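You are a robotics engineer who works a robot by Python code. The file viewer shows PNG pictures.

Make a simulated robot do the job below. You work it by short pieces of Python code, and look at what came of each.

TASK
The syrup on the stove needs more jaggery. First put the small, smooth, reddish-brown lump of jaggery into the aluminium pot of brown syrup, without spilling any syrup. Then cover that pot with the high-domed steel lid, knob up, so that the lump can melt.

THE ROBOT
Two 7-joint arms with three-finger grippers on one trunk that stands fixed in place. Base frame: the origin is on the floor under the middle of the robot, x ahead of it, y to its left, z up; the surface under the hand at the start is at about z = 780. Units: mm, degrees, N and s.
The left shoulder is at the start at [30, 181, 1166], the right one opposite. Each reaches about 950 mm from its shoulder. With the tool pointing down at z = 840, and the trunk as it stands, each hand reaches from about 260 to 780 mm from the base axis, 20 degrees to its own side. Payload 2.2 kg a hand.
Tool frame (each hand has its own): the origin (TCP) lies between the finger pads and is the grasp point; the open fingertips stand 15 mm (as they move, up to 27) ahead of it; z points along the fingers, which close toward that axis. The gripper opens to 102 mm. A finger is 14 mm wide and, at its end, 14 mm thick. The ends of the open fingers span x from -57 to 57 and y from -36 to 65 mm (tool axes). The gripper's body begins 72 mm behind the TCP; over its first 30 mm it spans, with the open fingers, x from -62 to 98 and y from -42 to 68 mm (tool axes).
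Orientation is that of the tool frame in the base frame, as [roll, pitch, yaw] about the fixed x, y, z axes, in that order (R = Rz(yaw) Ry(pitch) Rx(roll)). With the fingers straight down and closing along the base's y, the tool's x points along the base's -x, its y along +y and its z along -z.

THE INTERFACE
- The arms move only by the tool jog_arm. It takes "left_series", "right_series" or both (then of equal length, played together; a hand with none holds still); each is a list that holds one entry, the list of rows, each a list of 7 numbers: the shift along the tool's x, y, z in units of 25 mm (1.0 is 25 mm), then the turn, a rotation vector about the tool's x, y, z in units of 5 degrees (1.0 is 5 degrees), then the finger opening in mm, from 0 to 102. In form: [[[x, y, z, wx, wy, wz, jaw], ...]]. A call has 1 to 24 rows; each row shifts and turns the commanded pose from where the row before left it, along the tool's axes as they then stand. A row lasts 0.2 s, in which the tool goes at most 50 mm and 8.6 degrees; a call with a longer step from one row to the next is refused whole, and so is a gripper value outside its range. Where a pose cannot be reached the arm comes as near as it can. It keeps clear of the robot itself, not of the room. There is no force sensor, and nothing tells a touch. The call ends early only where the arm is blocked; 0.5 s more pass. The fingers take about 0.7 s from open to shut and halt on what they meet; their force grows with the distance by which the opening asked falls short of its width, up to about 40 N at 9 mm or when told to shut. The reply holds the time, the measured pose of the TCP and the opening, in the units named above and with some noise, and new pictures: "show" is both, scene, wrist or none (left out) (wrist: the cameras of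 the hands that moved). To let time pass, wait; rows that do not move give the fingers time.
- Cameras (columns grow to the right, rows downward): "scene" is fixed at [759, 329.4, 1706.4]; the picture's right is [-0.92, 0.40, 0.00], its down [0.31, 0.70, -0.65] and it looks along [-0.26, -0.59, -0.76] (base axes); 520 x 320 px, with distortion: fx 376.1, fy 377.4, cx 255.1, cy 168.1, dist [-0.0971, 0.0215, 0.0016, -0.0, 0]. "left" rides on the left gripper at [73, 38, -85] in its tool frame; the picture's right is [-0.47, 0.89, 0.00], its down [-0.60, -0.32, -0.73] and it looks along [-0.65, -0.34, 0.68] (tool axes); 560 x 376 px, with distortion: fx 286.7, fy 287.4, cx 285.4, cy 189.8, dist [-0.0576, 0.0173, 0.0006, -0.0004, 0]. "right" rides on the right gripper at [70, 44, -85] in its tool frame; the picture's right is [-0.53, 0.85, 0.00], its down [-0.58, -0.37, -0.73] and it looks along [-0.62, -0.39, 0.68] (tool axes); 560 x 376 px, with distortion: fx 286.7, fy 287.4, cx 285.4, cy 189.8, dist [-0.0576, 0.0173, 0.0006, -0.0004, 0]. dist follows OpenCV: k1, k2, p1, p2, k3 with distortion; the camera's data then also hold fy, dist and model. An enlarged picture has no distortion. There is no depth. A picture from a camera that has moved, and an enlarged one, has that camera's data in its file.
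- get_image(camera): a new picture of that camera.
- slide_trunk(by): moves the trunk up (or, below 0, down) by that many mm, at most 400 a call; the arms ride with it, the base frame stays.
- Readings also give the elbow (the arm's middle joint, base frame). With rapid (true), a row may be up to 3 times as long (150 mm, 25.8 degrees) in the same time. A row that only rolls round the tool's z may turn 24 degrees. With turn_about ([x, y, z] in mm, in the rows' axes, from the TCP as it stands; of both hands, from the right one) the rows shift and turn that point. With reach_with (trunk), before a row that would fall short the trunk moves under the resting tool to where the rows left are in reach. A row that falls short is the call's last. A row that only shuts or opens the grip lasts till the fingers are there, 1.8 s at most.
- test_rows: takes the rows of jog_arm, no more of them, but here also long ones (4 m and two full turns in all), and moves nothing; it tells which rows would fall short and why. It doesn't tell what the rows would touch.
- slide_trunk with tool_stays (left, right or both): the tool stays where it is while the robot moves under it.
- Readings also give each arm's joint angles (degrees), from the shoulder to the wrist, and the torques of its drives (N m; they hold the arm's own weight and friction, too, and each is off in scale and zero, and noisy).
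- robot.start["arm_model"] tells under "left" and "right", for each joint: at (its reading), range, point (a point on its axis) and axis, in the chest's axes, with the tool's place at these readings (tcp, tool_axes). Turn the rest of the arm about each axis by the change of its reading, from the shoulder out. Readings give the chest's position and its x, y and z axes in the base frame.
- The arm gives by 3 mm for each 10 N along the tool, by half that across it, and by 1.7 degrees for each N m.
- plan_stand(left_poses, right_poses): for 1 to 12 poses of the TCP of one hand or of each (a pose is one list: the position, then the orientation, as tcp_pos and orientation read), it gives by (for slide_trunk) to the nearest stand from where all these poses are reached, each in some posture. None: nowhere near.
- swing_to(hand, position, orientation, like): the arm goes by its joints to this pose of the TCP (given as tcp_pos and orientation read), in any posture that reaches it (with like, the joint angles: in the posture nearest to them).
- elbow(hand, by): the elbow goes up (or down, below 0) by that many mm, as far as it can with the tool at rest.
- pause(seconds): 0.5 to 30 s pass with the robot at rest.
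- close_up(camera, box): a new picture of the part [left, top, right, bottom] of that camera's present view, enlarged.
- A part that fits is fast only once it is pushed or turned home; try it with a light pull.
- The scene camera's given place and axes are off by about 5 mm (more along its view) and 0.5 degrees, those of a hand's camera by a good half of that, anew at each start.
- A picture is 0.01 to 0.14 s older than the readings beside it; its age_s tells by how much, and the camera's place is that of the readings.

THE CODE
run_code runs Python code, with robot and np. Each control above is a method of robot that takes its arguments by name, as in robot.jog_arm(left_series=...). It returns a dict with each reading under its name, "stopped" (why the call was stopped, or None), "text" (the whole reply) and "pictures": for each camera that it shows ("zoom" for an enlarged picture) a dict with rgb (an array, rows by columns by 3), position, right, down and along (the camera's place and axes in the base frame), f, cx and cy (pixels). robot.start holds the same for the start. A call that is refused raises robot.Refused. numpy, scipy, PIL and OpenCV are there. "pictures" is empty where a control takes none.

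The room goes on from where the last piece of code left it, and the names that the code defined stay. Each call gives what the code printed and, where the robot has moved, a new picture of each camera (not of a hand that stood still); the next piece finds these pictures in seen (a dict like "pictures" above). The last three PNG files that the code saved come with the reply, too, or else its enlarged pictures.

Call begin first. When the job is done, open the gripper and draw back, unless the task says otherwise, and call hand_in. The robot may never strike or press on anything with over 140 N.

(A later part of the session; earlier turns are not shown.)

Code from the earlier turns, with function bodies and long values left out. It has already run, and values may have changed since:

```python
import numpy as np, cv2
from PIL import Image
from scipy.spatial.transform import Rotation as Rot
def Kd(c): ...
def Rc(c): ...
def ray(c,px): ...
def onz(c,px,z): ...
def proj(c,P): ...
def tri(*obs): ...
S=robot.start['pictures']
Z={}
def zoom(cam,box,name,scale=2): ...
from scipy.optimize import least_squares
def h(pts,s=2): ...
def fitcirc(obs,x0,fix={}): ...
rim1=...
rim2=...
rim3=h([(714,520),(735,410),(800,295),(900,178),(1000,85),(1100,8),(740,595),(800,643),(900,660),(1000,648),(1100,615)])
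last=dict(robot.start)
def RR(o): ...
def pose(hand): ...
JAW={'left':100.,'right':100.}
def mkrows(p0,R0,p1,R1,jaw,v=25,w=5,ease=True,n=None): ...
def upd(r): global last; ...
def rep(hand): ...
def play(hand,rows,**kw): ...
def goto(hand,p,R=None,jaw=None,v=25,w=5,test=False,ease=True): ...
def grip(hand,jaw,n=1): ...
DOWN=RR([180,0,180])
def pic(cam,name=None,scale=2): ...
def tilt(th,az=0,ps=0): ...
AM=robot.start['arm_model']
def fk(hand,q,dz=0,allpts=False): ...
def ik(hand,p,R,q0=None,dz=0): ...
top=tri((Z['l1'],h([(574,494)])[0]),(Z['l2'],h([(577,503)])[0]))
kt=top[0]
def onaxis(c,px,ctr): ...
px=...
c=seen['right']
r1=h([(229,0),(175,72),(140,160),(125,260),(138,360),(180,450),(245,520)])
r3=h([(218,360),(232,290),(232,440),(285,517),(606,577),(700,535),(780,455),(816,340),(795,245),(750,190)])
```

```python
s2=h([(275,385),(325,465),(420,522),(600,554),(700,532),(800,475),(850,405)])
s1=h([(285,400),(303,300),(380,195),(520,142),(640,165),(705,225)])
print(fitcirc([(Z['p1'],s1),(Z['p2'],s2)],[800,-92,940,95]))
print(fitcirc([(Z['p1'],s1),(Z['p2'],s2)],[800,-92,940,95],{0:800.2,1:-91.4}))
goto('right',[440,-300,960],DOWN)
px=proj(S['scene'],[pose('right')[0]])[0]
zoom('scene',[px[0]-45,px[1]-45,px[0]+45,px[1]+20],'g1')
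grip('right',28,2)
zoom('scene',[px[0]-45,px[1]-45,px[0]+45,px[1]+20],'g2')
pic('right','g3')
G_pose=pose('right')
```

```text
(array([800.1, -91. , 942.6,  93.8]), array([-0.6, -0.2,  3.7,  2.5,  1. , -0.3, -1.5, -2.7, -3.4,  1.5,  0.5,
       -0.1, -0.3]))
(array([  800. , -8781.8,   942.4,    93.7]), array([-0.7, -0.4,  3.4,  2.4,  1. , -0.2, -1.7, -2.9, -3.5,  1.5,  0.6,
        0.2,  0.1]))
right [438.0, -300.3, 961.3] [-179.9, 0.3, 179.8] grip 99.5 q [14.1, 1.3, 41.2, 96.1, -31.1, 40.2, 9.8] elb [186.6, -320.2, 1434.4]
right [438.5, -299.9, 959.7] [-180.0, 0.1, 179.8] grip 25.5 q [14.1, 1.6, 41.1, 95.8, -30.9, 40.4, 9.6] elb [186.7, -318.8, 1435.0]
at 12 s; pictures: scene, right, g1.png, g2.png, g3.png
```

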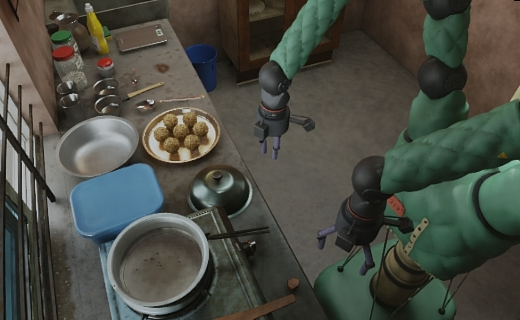

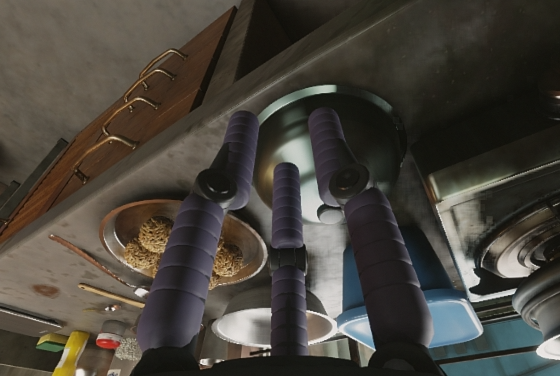

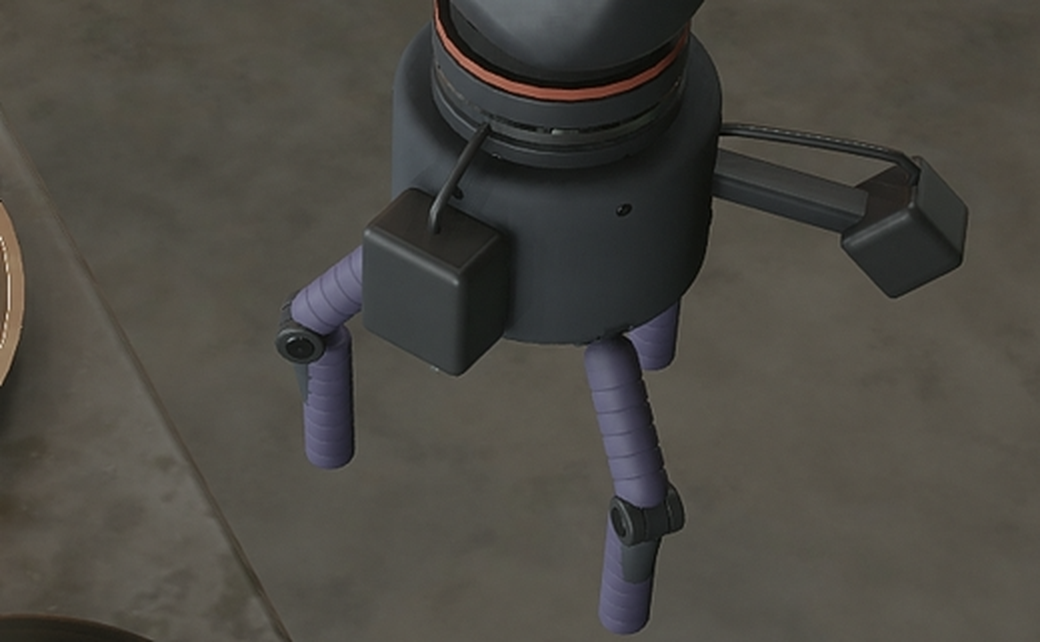

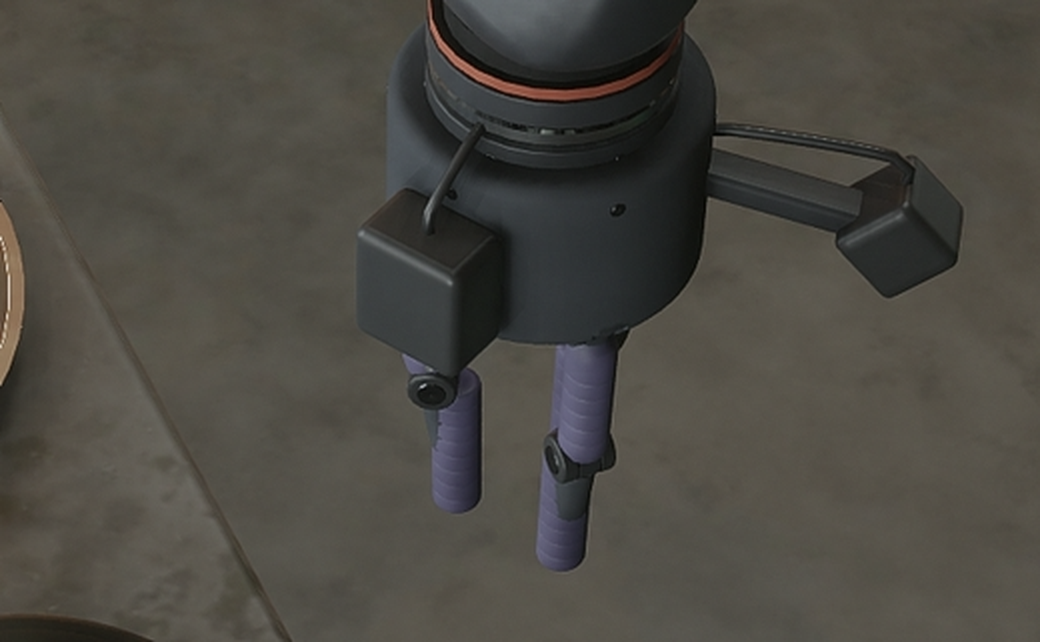

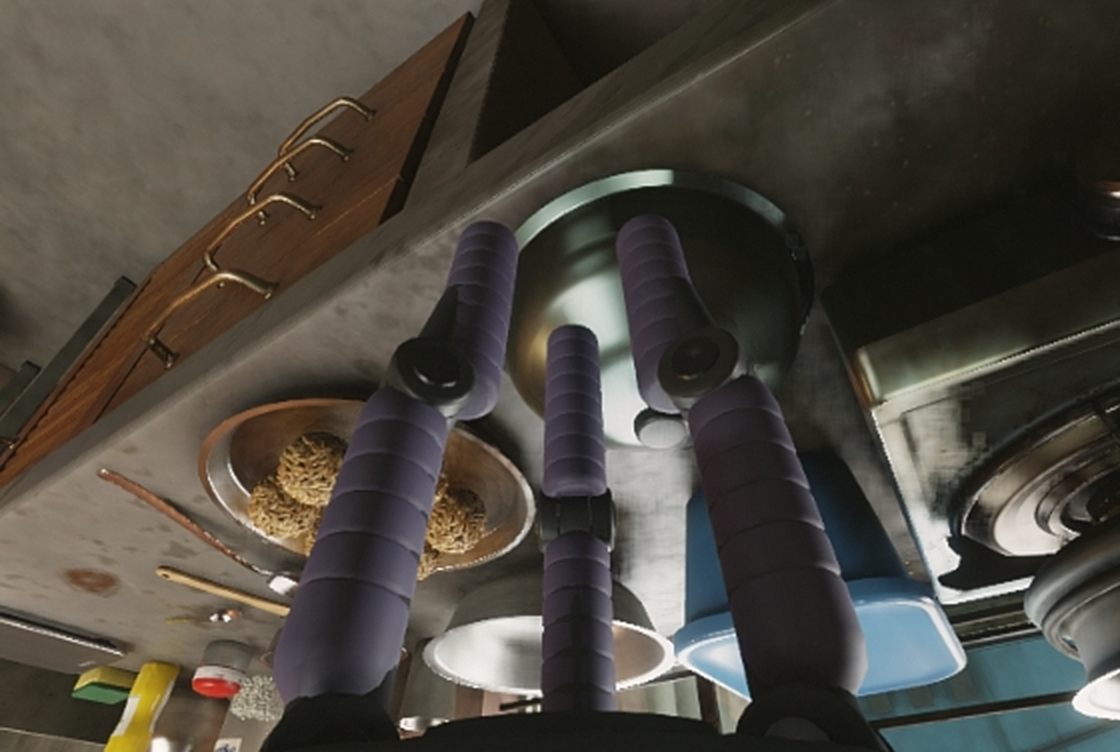

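```python
def tips(hand,w,zt=27):
    p,R=pose(hand)
    return np.array([p+R.apply([(w/2+7)*np.cos(a),(w/2+7)*np.sin(a),zt]) for a in np.radians([90,210,330])])
print(proj(Z['g3'],tips('right',25.5))*2, proj(Z['g2'],tips('right',25.5))*2)
goto('left',[450,280,1150],DOWN,v=35)
goto('right',[440,10,930],tilt(0,0,30),jaw=70,test=True)
goto('right',[440,10,930],tilt(0,0,30),jaw=70,v=35)
c=pic('right'); px=proj(c,[[518,14,800]])[0]; print(px)
zoom('right',[px[0]-50,max(0,px[1]-35),px[0]+50,max(0,px[1]-35)+70],'j2',2)
```

```text
[[647.56241012 231.88109901]
 [576.31333511 331.31583411]
 [497.12069248 236.95401963]] [[544.57000003 564.72067903]
 [445.21987199 510.77658783]
 [554.60559138 475.66760134]]
left [448.0, 279.5, 1146.3] [-179.9, -0.1, -180.0] grip 99.7 q [2.8, 2.4, 12.2, 102.8, -22.3, 63.3, 7.4] elb [121.4, 307.6, 1502.4]
every row is in reach
right [437.3, 10.3, 929.3] [-180.0, 0.2, -149.8] grip 68.1 q [-23.7, 19.2, 46.5, 86.8, -29.8, 39.2, 18.5] elb [254.3, -163.5, 1406.2]
[292.14957878 140.57503442]
at 19 s; pictures: scene, right, left, j2.png
```

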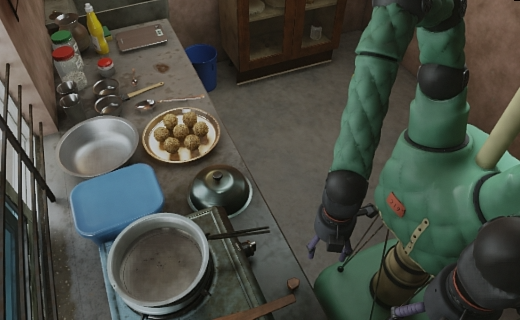

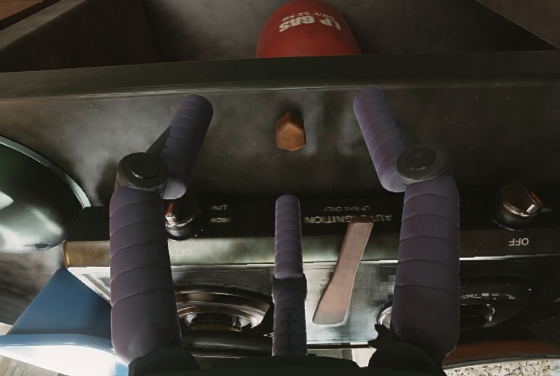

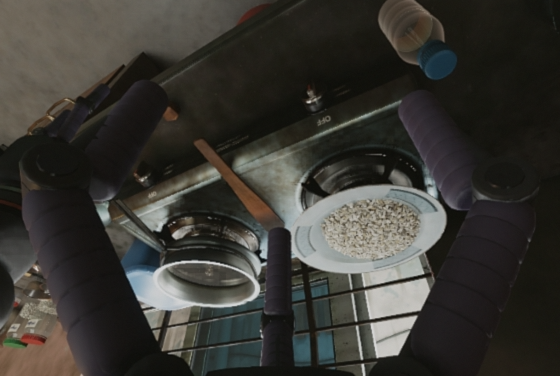

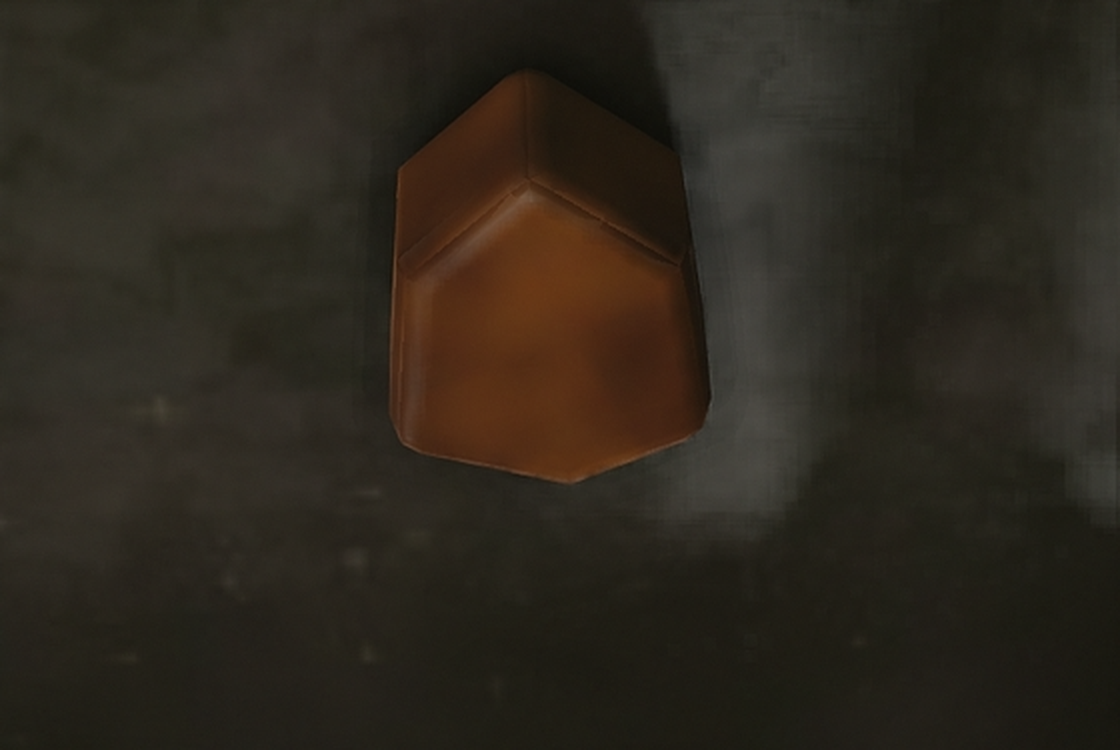

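```python
a=h([(528,185),(685,262),(705,425),(570,483),(405,442),(402,270)]); b=[(227,138),(301,146),(348,204),(311,247),(242,256),(204,190)]
for x,y in zip(a,b): print(tri((Z['j2'],x),(Z['j1'],y)))
print('bottom',tri((Z['j2'],h([(528,68)])[0]),(Z['j1'],(231,96))))
for z in (800,803):
    V=np.array([onz(Z['j2'],x,z) for x in a]); print(V.round(1),V.mean(0))
for i in range(6):
    e=V[(i+1)%6]-V[i]; m=(V[(i+1)%6]+V[i])/2-V.mean(0); n=np.array([e[1],-e[0]]); n=n*np.sign(n@m[:2])/np.linalg.norm(n)
    print('face',i,'len',np.linalg.norm(e).round(1),'normal',np.degrees(np.arctan2(n[1],n[0])).round(),'mid ang',np.degrees(np.arctan2(m[1],m[0])).round(),'d',(n@m[:2]).round(1))
print('spatula end',tri((seen['right'],(361,221)),(seen['left'],(198,141)),(S['scene'],(295,298))))
```

```text
(array([500. ,  11. , 800.2]), [1.7, 1.7])
(array([509.1,  23.9, 799.4]), [2.1, 2.1])
(array([527.9,  26. , 797.4]), [1.9, 1.9])
(array([534. ,  13.8, 797.4]), [1.9, 1.9])
(array([528.6,  -1. , 797.7]), [2.0, 2.0])
(array([ 5.095e+02, -1.000e-01,  7.983e+02]), [1.9, 1.9])
bottom (array([500.4,  11.2, 782.2]), [1.8, 1.8])
[[4.982e+02 1.170e+01 8.000e+02]
 [5.063e+02 2.470e+01 8.000e+02]
 [5.236e+02 2.670e+01 8.000e+02]
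 [5.297e+02 1.470e+01 8.000e+02]
 [5.245e+02 2.000e-01 8.000e+02]
 [5.062e+02 9.000e-01 8.000e+02]] [514.76698903  13.15290279 800.        ]
[[4.962e+02 1.170e+01 8.030e+02]
 [5.042e+02 2.450e+01 8.030e+02]
 [5.212e+02 2.650e+01 8.030e+02]
 [5.272e+02 1.470e+01 8.030e+02]
 [5.221e+02 4.000e-01 8.030e+02]
 [5.041e+02 1.100e+00 8.030e+02]] [512.50795118  13.14511909 803.        ]
face 0 len 15.0 normal 148.0 mid ang 158.0 d 13.1
face 1 len 17.2 normal 97.0 mid ang 89.0 d 12.2
face 2 len 13.2 normal 27.0 mid ang 32.0 d 13.8
face 3 len 15.2 normal -20.0 mid ang -25.0 d 13.3
face 4 len 18.0 normal -92.0 mid ang -87.0 d 12.4
face 5 len 13.2 normal -143.0 mid ang -151.0 d 13.9
spatula end (array([549.6,  70.4, 873.2]), [2.6, 4.0, 2.6])
at 19 s; pictures: none, as the robot has not moved
```

```python
RL=tilt(0,0,62)
goto('right',[470,13,920],RL,jaw=56,v=25,w=6)
goto('right',[516,13,865],RL,jaw=56,v=15)
c=pic('right'); px=proj(c,[[516,13,800]])[0]; print(px)
zoom('right',[px[0]-70,max(0,px[1]-50),px[0]+70,max(0,px[1]-50)+100],'j3',2)
zoom('scene',[235,220,355,320],'s1',2)
```

```text
right [471.9, 13.7, 921.1] [179.8, -0.4, -118.1] grip 54.0 q [-22.1, 26.8, 40.7, 83.2, -29.0, 41.1, -15.8] elb [279.9, -154.4, 1393.2]
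right [515.9, 12.2, 865.4] [-179.8, 0.1, -118.0] grip 54.0 q [-18.1, 37.7, 39.4, 74.0, -31.1, 39.3, -17.8] elb [321.8, -145.6, 1342.4]
[286.01125157 101.55383682]
at 23 s; pictures: scene, right, j3.png, s1.png
```

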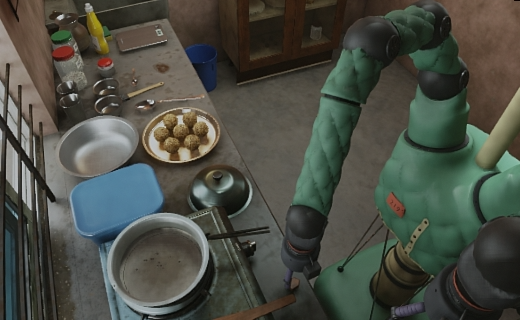

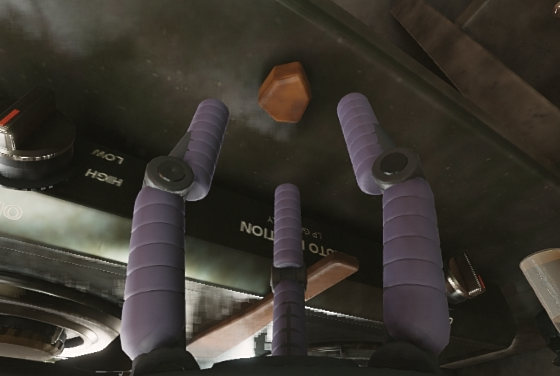

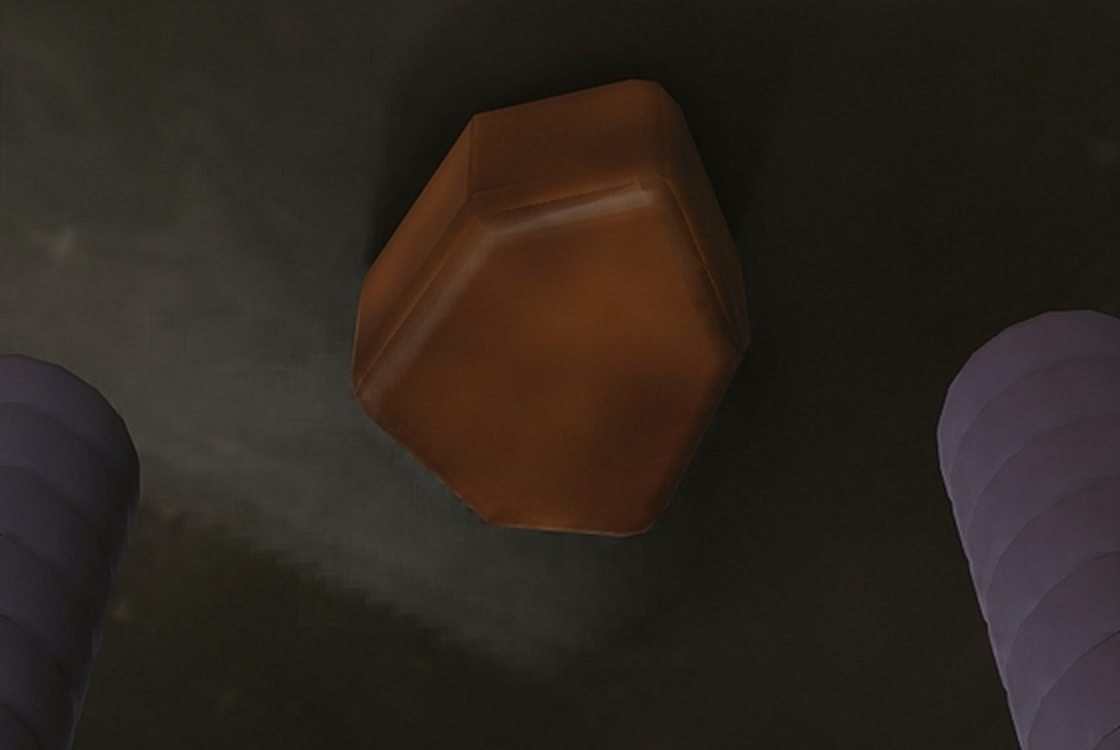

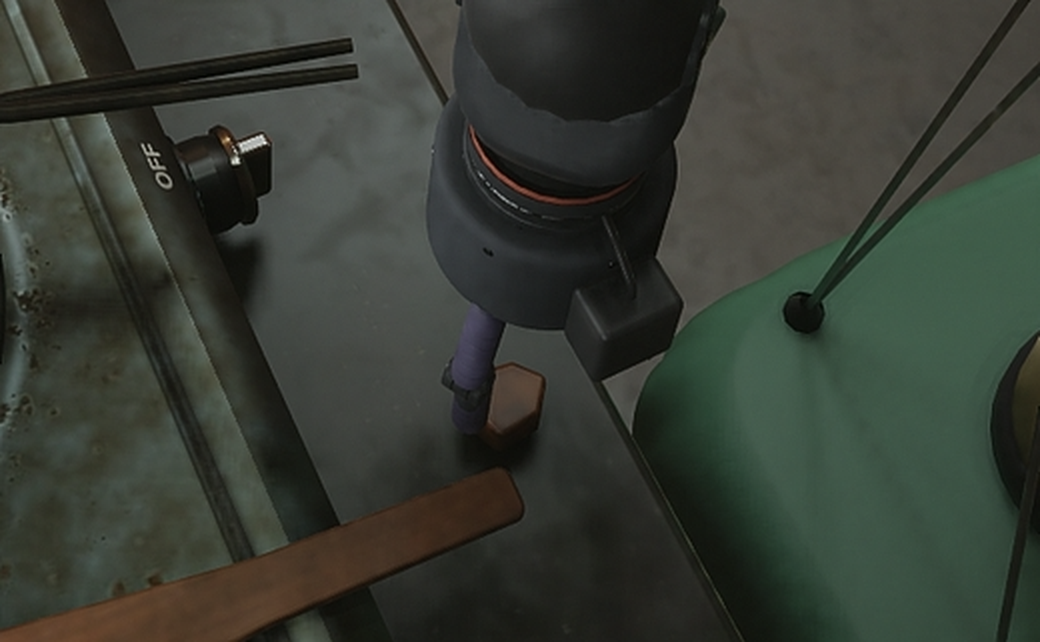

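```python
a3=h([(660,180),(745,345),(648,532),(490,525),(355,392),(472,200)])
V=[]
for x,y in zip(a,a3):
    t=tri((Z['j2'],x),(Z['j3'],y)); print(t); V.append(t[0])
print(np.mean(V,0)); print('bottom',tri((Z['j2'],h([(528,68)])[0]),(Z['j3'],h([(648,80)])[0])),tri((Z['j2'],h([(400,168)])[0]),(Z['j3'],h([(475,113)])[0])))
for z in (797,799,801): print(np.mean([onz(Z['j3'],x,z) for x in a3],0))
```

```text
(array([498.9,  11.7, 798.9]), [0.0, 0.0])
(array([507.2,  24.6, 798.4]), [0.2, 0.2])
(array([525.4,  26.9, 797.9]), [0.1, 0.1])
(array([530.9,  14.8, 798.7]), [0.1, 0.1])
(array([526. ,   0. , 797.9]), [0.1, 0.1])
(array([5.075e+02, 7.000e-01, 7.980e+02]), [0.1, 0.1])
[515.98333333  13.11666667 798.3       ]
bottom (array([499.9,  11.9, 779.8]), [0.1, 0.1]) (array([5.076e+02, 5.000e-01, 7.831e+02]), [0.1, 0.1])
[516.63080456  13.47175918 797.        ]
[515.63829398  12.9050255  799.        ]
[514.64578339  12.33829183 801.        ]
at 23 s; pictures: none, as the robot has not moved
```

```python
goto('right',[516,13.2,828],RL,jaw=48,v=12)
goto('right',[516,13.2,813.5],RL,jaw=48,v=6)
zoom('scene',[255,245,335,310],'s1',2)
```

```text
right [516.6, 12.8, 827.7] [-179.9, 0.0, -118.0] grip 46.1 q [-16.8, 42.2, 40.4, 71.1, -33.3, 36.9, -16.4] elb [331.3, -139.2, 1314.1]
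right [515.5, 12.9, 812.3] [-179.8, 0.0, -118.0] grip 46.1 q [-16.2, 44.0, 40.7, 69.8, -34.3, 36.0, -15.9] elb [336.2, -138.2, 1304.9]
at 25 s; pictures: scene, right, s1.png
```

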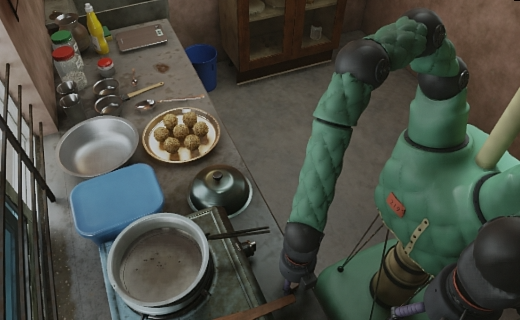

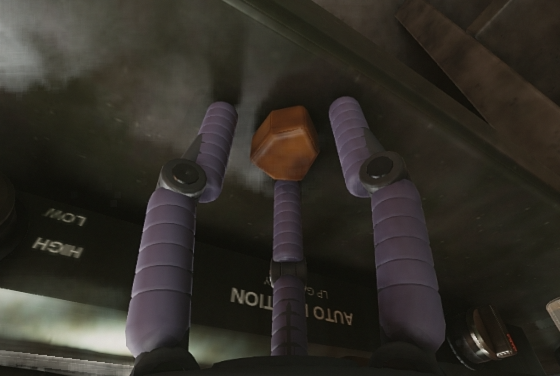

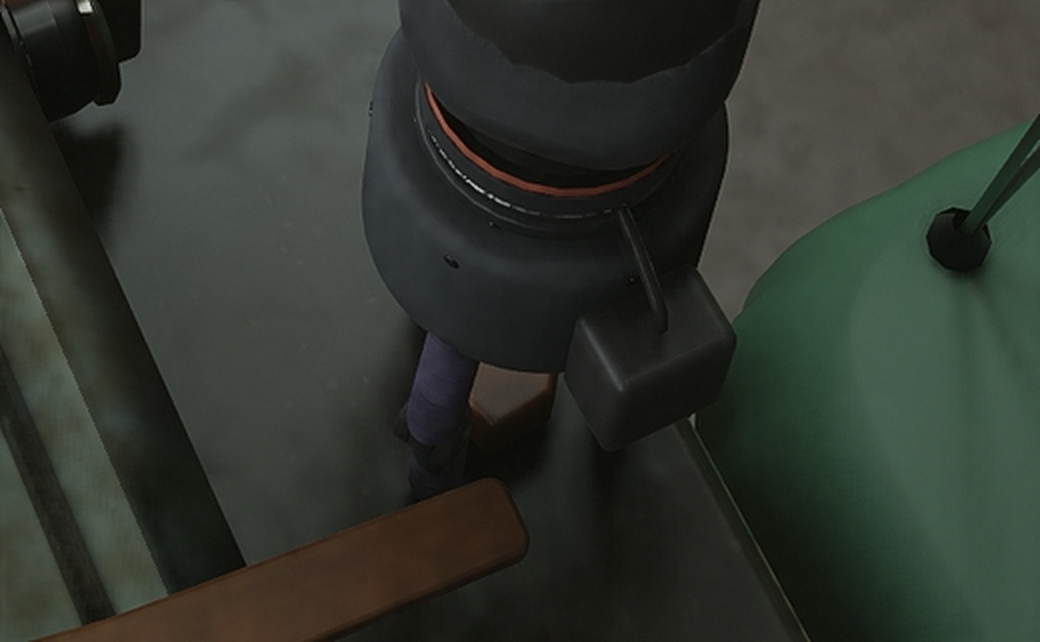

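```python
goto('right',[516,13.2,814.5],RL,jaw=48,v=6)
JAW['right']=21.
play('right',[[0,0,0,0,0,0,j] for j in (38,32,27,21,21,21)]); rep('right')
pic('right','k1')
goto('right',[510,13,860],RL,v=12)
zoom('right',[215,80,355,200],'k2')
```

```text
right [517.3, 15.2, 813.3] [179.6, 0.4, -118.1] grip 46.1 q [-16.1, 43.9, 40.3, 70.1, -33.0, 36.0, -17.1] elb [336.9, -134.9, 1303.8]
right [517.2, 14.9, 813.5] [179.5, 0.1, -117.5] grip 25.5 q [-16.1, 44.1, 40.1, 70.0, -32.9, 36.3, -17.7] elb [335.3, -135.6, 1305.8]
right [509.1, 12.5, 862.0] [-180.0, 0.1, -118.2] grip 25.5 q [-18.1, 37.4, 39.9, 74.6, -31.4, 38.6, -17.2] elb [319.4, -146.1, 1344.0]
at 30 s; pictures: scene, right, k1.png, k2.png
```

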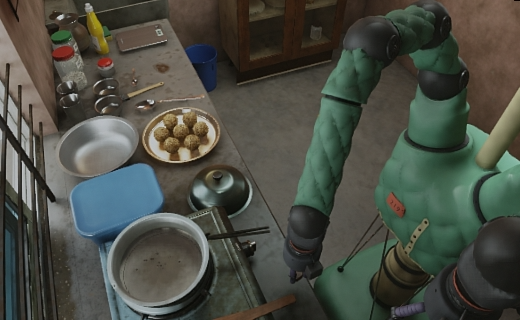

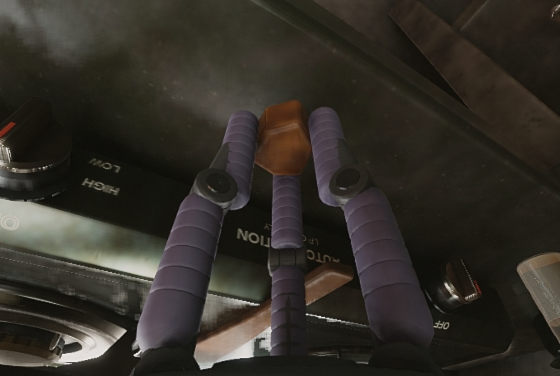

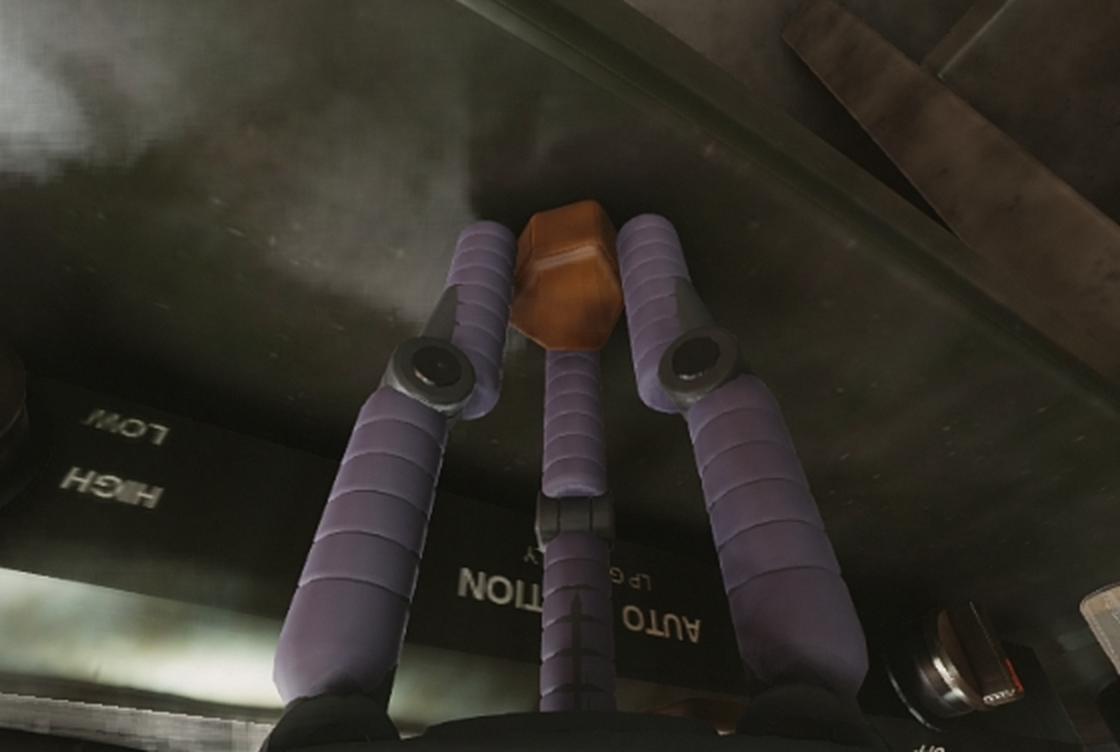

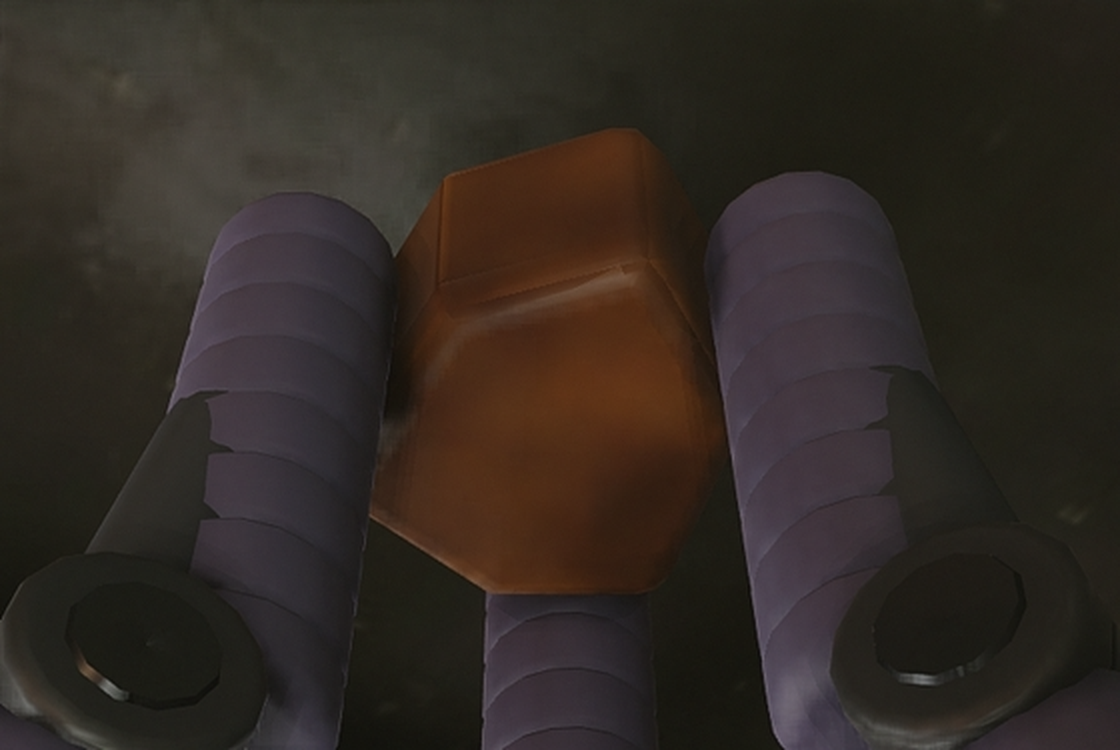

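```python
goto('right',[495,10,1060],RL,v=25)
r=upd(robot.slide_trunk(by=60)); rep('right'); print(last['chest position'])
for th in (18,22,26):
    print(th)
    goto('right',[795,-92,980],tilt(th,6,30),test=True)
    goto('right',[801,-92,1090],tilt(th,6,30),test=True)
```

```text
right [492.2, 12.2, 1060.7] [180.0, 0.1, -118.2] grip 25.5 q [-25.9, 20.0, 31.4, 82.2, -21.5, 57.1, -22.5] elb [240.4, -177.2, 1447.4]
right [492.9, 11.3, 1120.0] [180.0, 0.1, -118.1] grip 25.5 q [-25.9, 19.2, 32.5, 81.3, -21.4, 57.7, -22.7] elb [237.3, -177.7, 1504.8]
[3.8, 0.9, 1222.2]
18
every row is in reach
every row is in reach
22
every row is in reach
every row is in reach
26
every row is in reach
every row is in reach
at 34 s; pictures: scene, right, left
```

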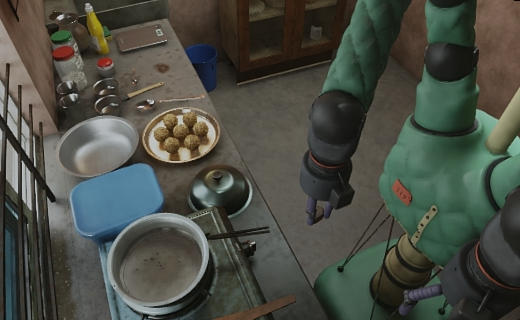

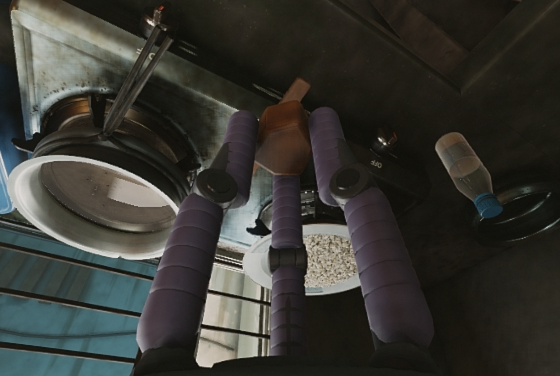

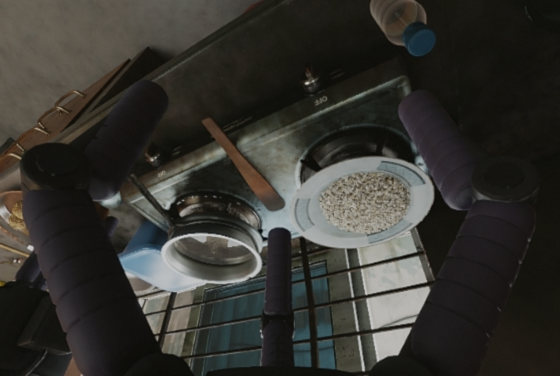

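```python
zoom('right',[0,130,210,280],'r1')
RP=tilt(18,6,30)
goto('right',[680,-92,1100],RP,v=25,w=4)
pic('right','r2')
goto('right',[770,-92,1070],RP,v=20,w=4)
pic('right','r3')
```

```text
right [680.1, -92.7, 1100.1] [-170.6, 15.6, -142.6] grip 25.5 q [-10.7, 30.9, 28.8, 63.7, -29.6, 45.0, -9.6] elb [301.1, -207.7, 1446.6]
right [770.2, -92.6, 1072.3] [-170.6, 15.5, -142.6] grip 25.5 q [-8.6, 53.6, 17.0, 42.5, -25.0, 53.4, -18.1] elb [362.9, -183.6, 1368.7]
at 40 s; pictures: scene, right, r1.png, r2.png, r3.png
```

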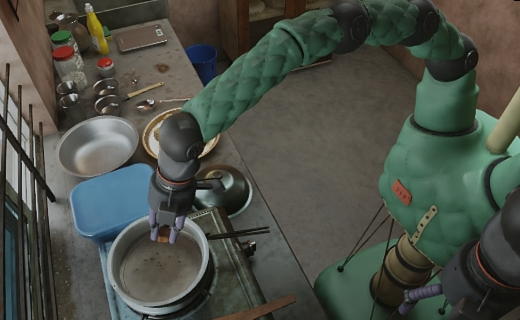

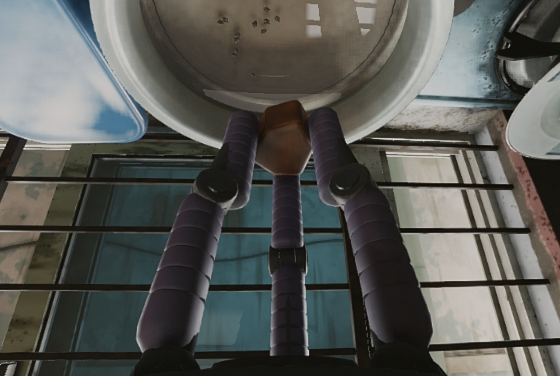

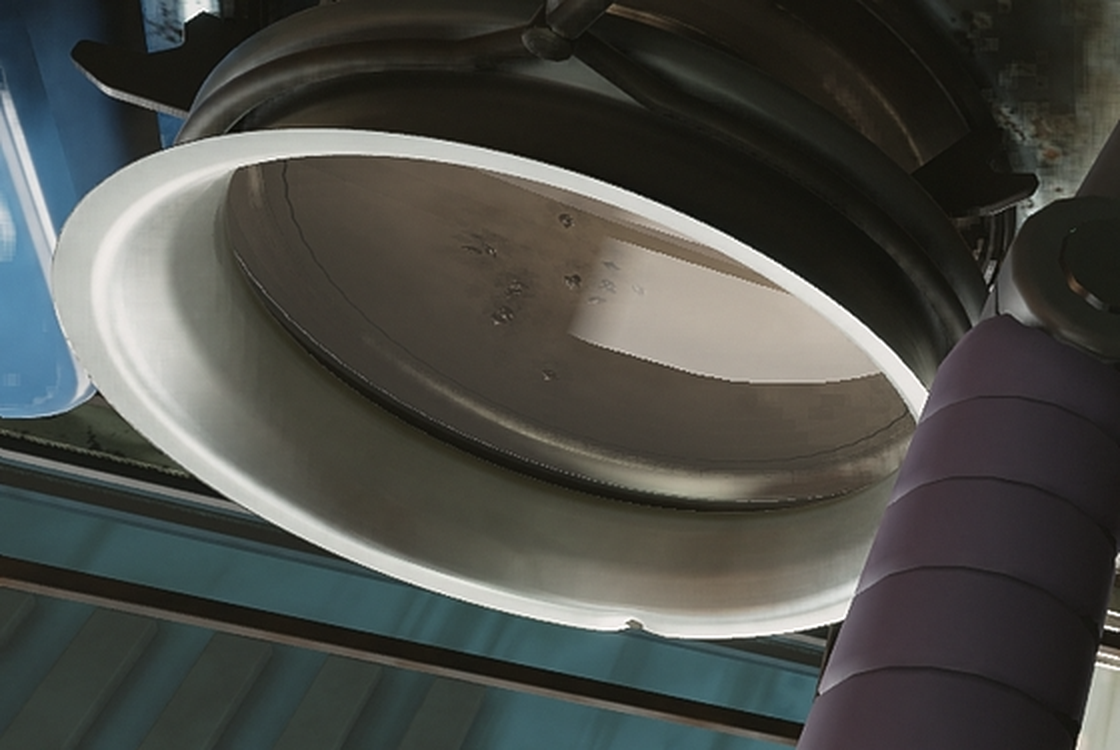

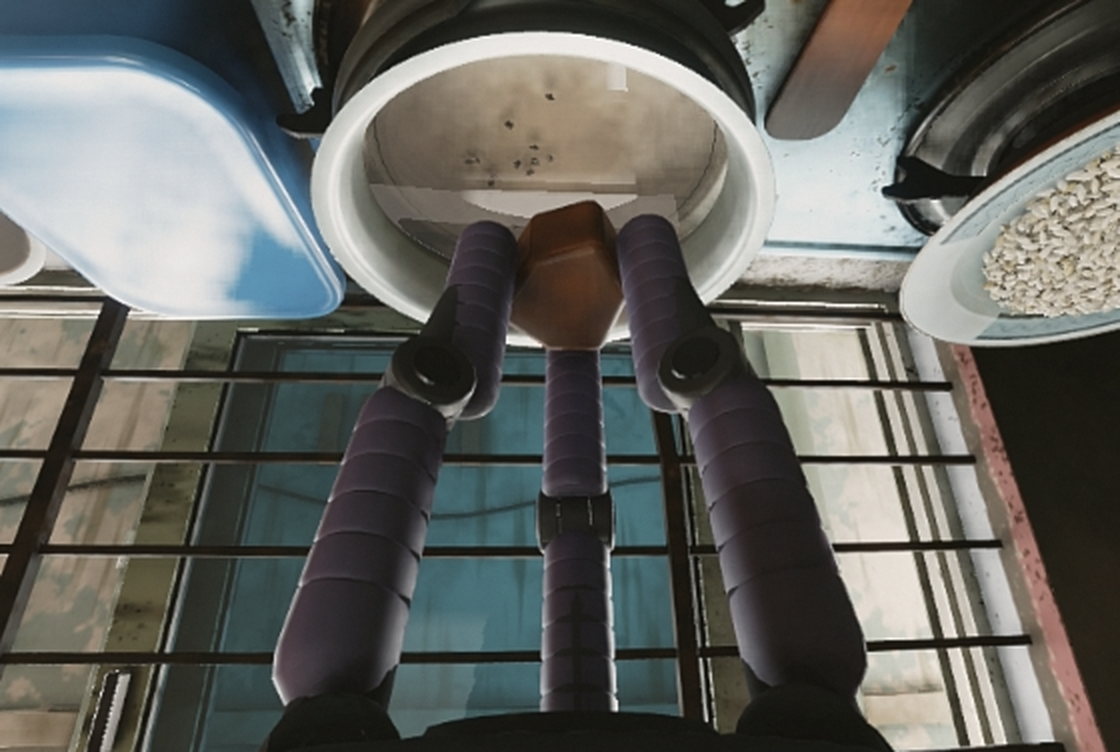

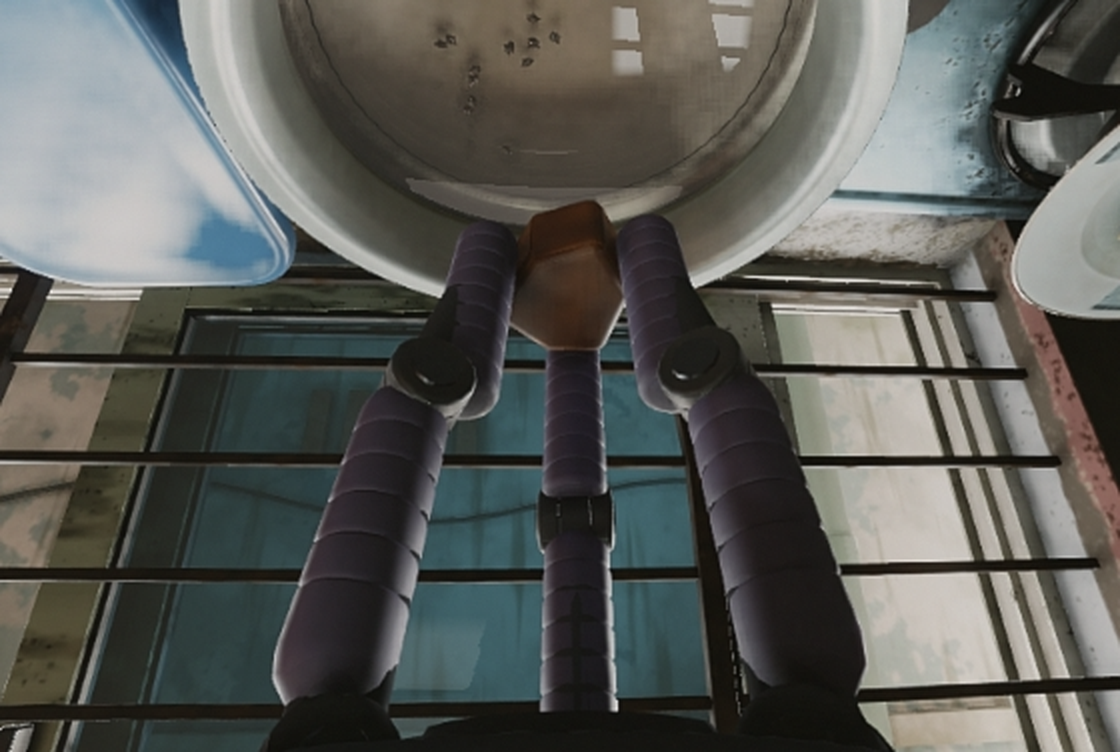

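```python
q1=h([(53,280),(80,200),(160,150),(300,128),(450,139),(600,176),(750,244),(870,327),(925,385),(95,385),(200,477),(330,550),(480,603),(720,638),(830,625)])
q2=h([(311,190),(335,115),(420,52),(545,31),(660,54),(740,108),(776,190),(755,258),(710,304),(420,323),(350,278)])
q3=h([(181,10),(200,90),(250,175),(330,244),(435,296),(700,287),(780,241),(850,171),(895,85),(908,20)])
print(fitcirc([(Z['r1'],q1),(Z['r2'],q2),(Z['r3'],q3)],[800,-92,980,108]))
print(fitcirc([(Z['r2'],q2),(Z['r3'],q3)],[800,-92,980,108]))
w1=h([(228,200),(240,265),(320,365),(450,445),(600,498),(740,511),(880,482)])
w2=h([(364,140),(375,200),(727,160),(712,215)])
w3=h([(277,10),(305,95),(365,170),(440,212),(690,200),(760,140),(805,60),(818,10)])
print(fitcirc([(Z['r1'],w1),(Z['r2'],w2),(Z['r3'],w3)],[800,-92,940,94]))
print('speck',tri((Z['r1'],h([(548,376)])[0]),(Z['r3'],h([(507,150)])[0])))
```

```text
(array([808.4, -95.5, 970.5, 111. ]), array([-0.8, -1.2, -1.5, -1.6, -1. , -0. , -0.1,  0.5,  1. ,  0.9,  0.2,
        0.1, -0.6,  1.4,  1.9,  0.5,  1.2,  1.6,  1.2,  1.1,  0.7, -0.1,
       -1.2, -0.3,  0.9,  1.7, -0.5, -0.1,  0.1, -1.7, -0.3,  0.1, -1.3,
       -1.2, -0.7, -0.7]))
(array([811.5, -95.9, 967.2, 113. ]), array([-0.4,  0.1,  0.4,  0.1,  0.3,  0.2, -0.1, -0.7,  0.6,  1.3,  1.5,
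       -0.6, -0.2, -0.1, -1.9, -0.3,  0.6, -0.6, -0.4,  0.1,  0.1]))
(array([813.9, -96. , 927.4,  97.2]), array([-1.3, -0.3,  0.6, -0.4,  0.3, -1.1,  0.7, -1.4, -0.2, -0.7,  1.5,
        0.6,  1.3,  2. , -0.8, -0.6, -0.9, -0.1,  0.9]))
speck (array([ 863.2, -113.8,  916.6]), [0.8, 0.8])
at 40 s; pictures: none, as the robot has not moved
```

```python
CAM={'p1':'scene','l3':'scene','g2':'scene','p2':'left','j1':'left'}
def camof(n): return CAM.get(n,'right')
def pert(c,e,e2=None):
    R=Rc(c); U,_,Vt=np.linalg.svd(R); R=U@Vt
    e=np.array(e) if e2 is None else np.array(e)+e2
    p=np.array(c['position'])+R@e[:3]; R=R@Rot.from_rotvec(np.radians(e[3:])).as_matrix()
    d={k:v for k,v in c.items() if k!='rgb'}; d.update(position=p,right=R[:,0],down=R[:,1],along=R[:,2]); return d
TT=np.linspace(0,2*np.pi,181)
def circ(x,y,z,r,ax=0,ay=0):
    return np.c_[x+r*np.cos(TT),y+r*np.sin(TT),z+r*(ax*np.cos(TT)+ay*np.sin(TT))]
def cres(c,pts,C):
    ctr=C[:-1].mean(0); n=np.cross(C[0]-ctr,C[45]-ctr); n/=np.linalg.norm(n); r=np.linalg.norm(C[0]-ctr); out=[]
    for px in pts:
        o,v=ray(c,px); t=((ctr-o)@n)/(v@n); q=o+v*t; u=(q-ctr)/np.linalg.norm(q-ctr)
        tg=np.cross(n,u); m=np.cross(tg,v); m/=np.linalg.norm(m)
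        out.append(((q-(ctr+r*u))@m)/t*1000)   # mrad
    return out
def pres(c,px,P):
    o,v=ray(c,px); w=P-o; w=w/np.linalg.norm(w); return list((np.cross(v,w)*1000))
H=lambda x,y:h([(x,y)])[0]
PTS={'speck1':[('p1',H(376,369)),('p2',H(594,458)),('p3',H(944,439)),('r1',H(548,376)),('r3',H(507,150))],
 'speck2':[('p1',H(603,321)),('p2',H(507,272)),('p3',H(1026,149)),('r2',H(550,96))],
 'speck3':[('p1',H(552,297)),('p2',H(480,327)),('p3',H(942,241)),('r2',H(510,125)),('r1',H(565,220))],
 'chip':[('p1',H(255,455)),('p2',H(785,615)),('r1',H(634,625))],
 'knob':[('l1',H(574,494)),('l2',H(577,503)),('l3',H(499,179))]}
for i in range(6): PTS['v%d'%i]=[('j2',a[i]),('j3',a3[i]),('j1',b[i])]
r4=h([(60,530),(80,440),(150,330),(260,227),(400,150),(560,100),(720,82),(850,95),(960,150),(1030,225),(100,665)])
CIR={'rim':([805,-94,975,110],[('p1',rim1),('p2',rim2),('p3',rim3),('r1',q1),('r2',q2),('r3',q3)]),
     'syr':([805,-94,935,95],[('p1',s1),('p2',s2),('r1',w1),('r2',w2),('r3',w3)]),
     'lid':([586,-340,785,100],[('l1',r1),('l3',r3),('l4',r4)])}
def BA(PTS,CIR,verbose=True):
    names=sorted({n for o in PTS.values() for n,_ in o}|{n for _,o in CIR.values() for n,_ in o})
    hn=[n for n in names if camof(n)!='scene']
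    x0=[np.zeros(18),np.zeros(6*len(hn))]+[tri(*[(Z[n],px) for n,px in o])[0] for o in PTS.values()]+[np.r_[v[0],0,0] for v in CIR.values()]
    x0=np.concatenate(x0)
    def un(x):
        E=dict(zip(('scene','left','right'),x[:18].reshape(3,6))); k=18+6*len(hn); E2=dict(zip(hn,x[18:k].reshape(-1,6)))
        P=dict(zip(PTS,x[k:k+3*len(PTS)].reshape(-1,3))); k+=3*len(PTS); C=dict(zip(CIR,x[k:].reshape(-1,6))); return E,E2,P,C
    def f(x):
        E,E2,P,C=un(x); cs={n:pert(Z[n],E[camof(n)],E2.get(n)) for n in names}; o=[]
        o+=list(E['scene']/[4,4,7,.4,.4,.4])+list(E['left']/[2.5,2.5,4,.25,.25,.25])+list(E['right']/[2.5,2.5,4,.25,.25,.25])
        for n in hn: o+=list(E2[n]/[.6,.6,.6,.15,.15,.15])
        for k,ob in PTS.items():
            for n,px in ob: o+=list(np.array(pres(cs[n],px,P[k]))/2)
        for k,(_,ob) in CIR.items():
            cc=circ(*C[k]); o+=list(C[k][4:]/(0.01 if k=='rim' else .002))
            for n,pts in ob: o+=list(np.array(cres(cs[n],pts,cc))/(4 if k=='syr' else 2))
        return np.array(o)
    s=least_squares(f,x0,loss='soft_l1',x_scale='jac',max_nfev=25); E,E2,P,C=un(s.x)
    if verbose:
        np.set_printoptions(suppress=True,precision=3,linewidth=160)
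        print('rms',np.sqrt(np.mean(s.fun**2)),'max',np.abs(s.fun).max())
        for d in (E,P,C):
            for k,v in d.items(): print(k,v.round(3))
    return E,E2,P,C
E,E2,P,C=BA(PTS,CIR)
```

```text
rms 0.4489563168476857 max 2.8292324025199673
scene [-1.051  0.937 -2.369 -0.093 -0.196 -0.084]
left [-0.044 -2.846  0.808  0.123 -0.134 -0.026]
right [-0.877  0.422 -1.413  0.06   0.082  0.168]
speck1 [ 863.695 -114.794  914.631]
speck2 [767.066 -96.086 913.558]
speck3 [ 784.877 -116.174  914.319]
chip [907.626 -64.575 970.496]
knob [ 588.898 -341.946  866.609]
v0 [498.502  11.069 799.592]
v1 [506.827  23.954 799.22 ]
v2 [525.137  26.303 798.615]
v3 [530.804  14.246 799.139]
v4 [525.796  -0.661 798.434]
v5 [507.286   0.106 798.343]
rim [805.869 -96.063 971.736 110.317   0.001  -0.   ]
syr [806.441 -96.28  933.313  94.607  -0.     -0.   ]
lid [ 588.978 -342.368  781.674   99.835    0.      -0.   ]
at 40 s; pictures: none, as the robot has not moved
```

```python
goto('right',[790,-96,1020],RP,v=15)
goto('right',[792,-96,984],RP,v=10)
pic('right','r4')
zoom('scene',[95,200,235,320],'s1')
```

```text
right [789.1, -95.4, 1018.3] [-170.6, 15.5, -143.1] grip 25.5 q [-6.6, 62.4, 14.6, 36.5, -24.9, 52.2, -19.3] elb [383.8, -173.2, 1323.2]
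right [792.7, -95.7, 983.7] [-171.2, 15.7, -142.7] grip 25.5 q [-5.4, 66.4, 14.1, 34.5, -24.4, 50.5, -20.5] elb [393.1, -174.1, 1296.3]
at 43 s; pictures: scene, right, r4.png, s1.png
```

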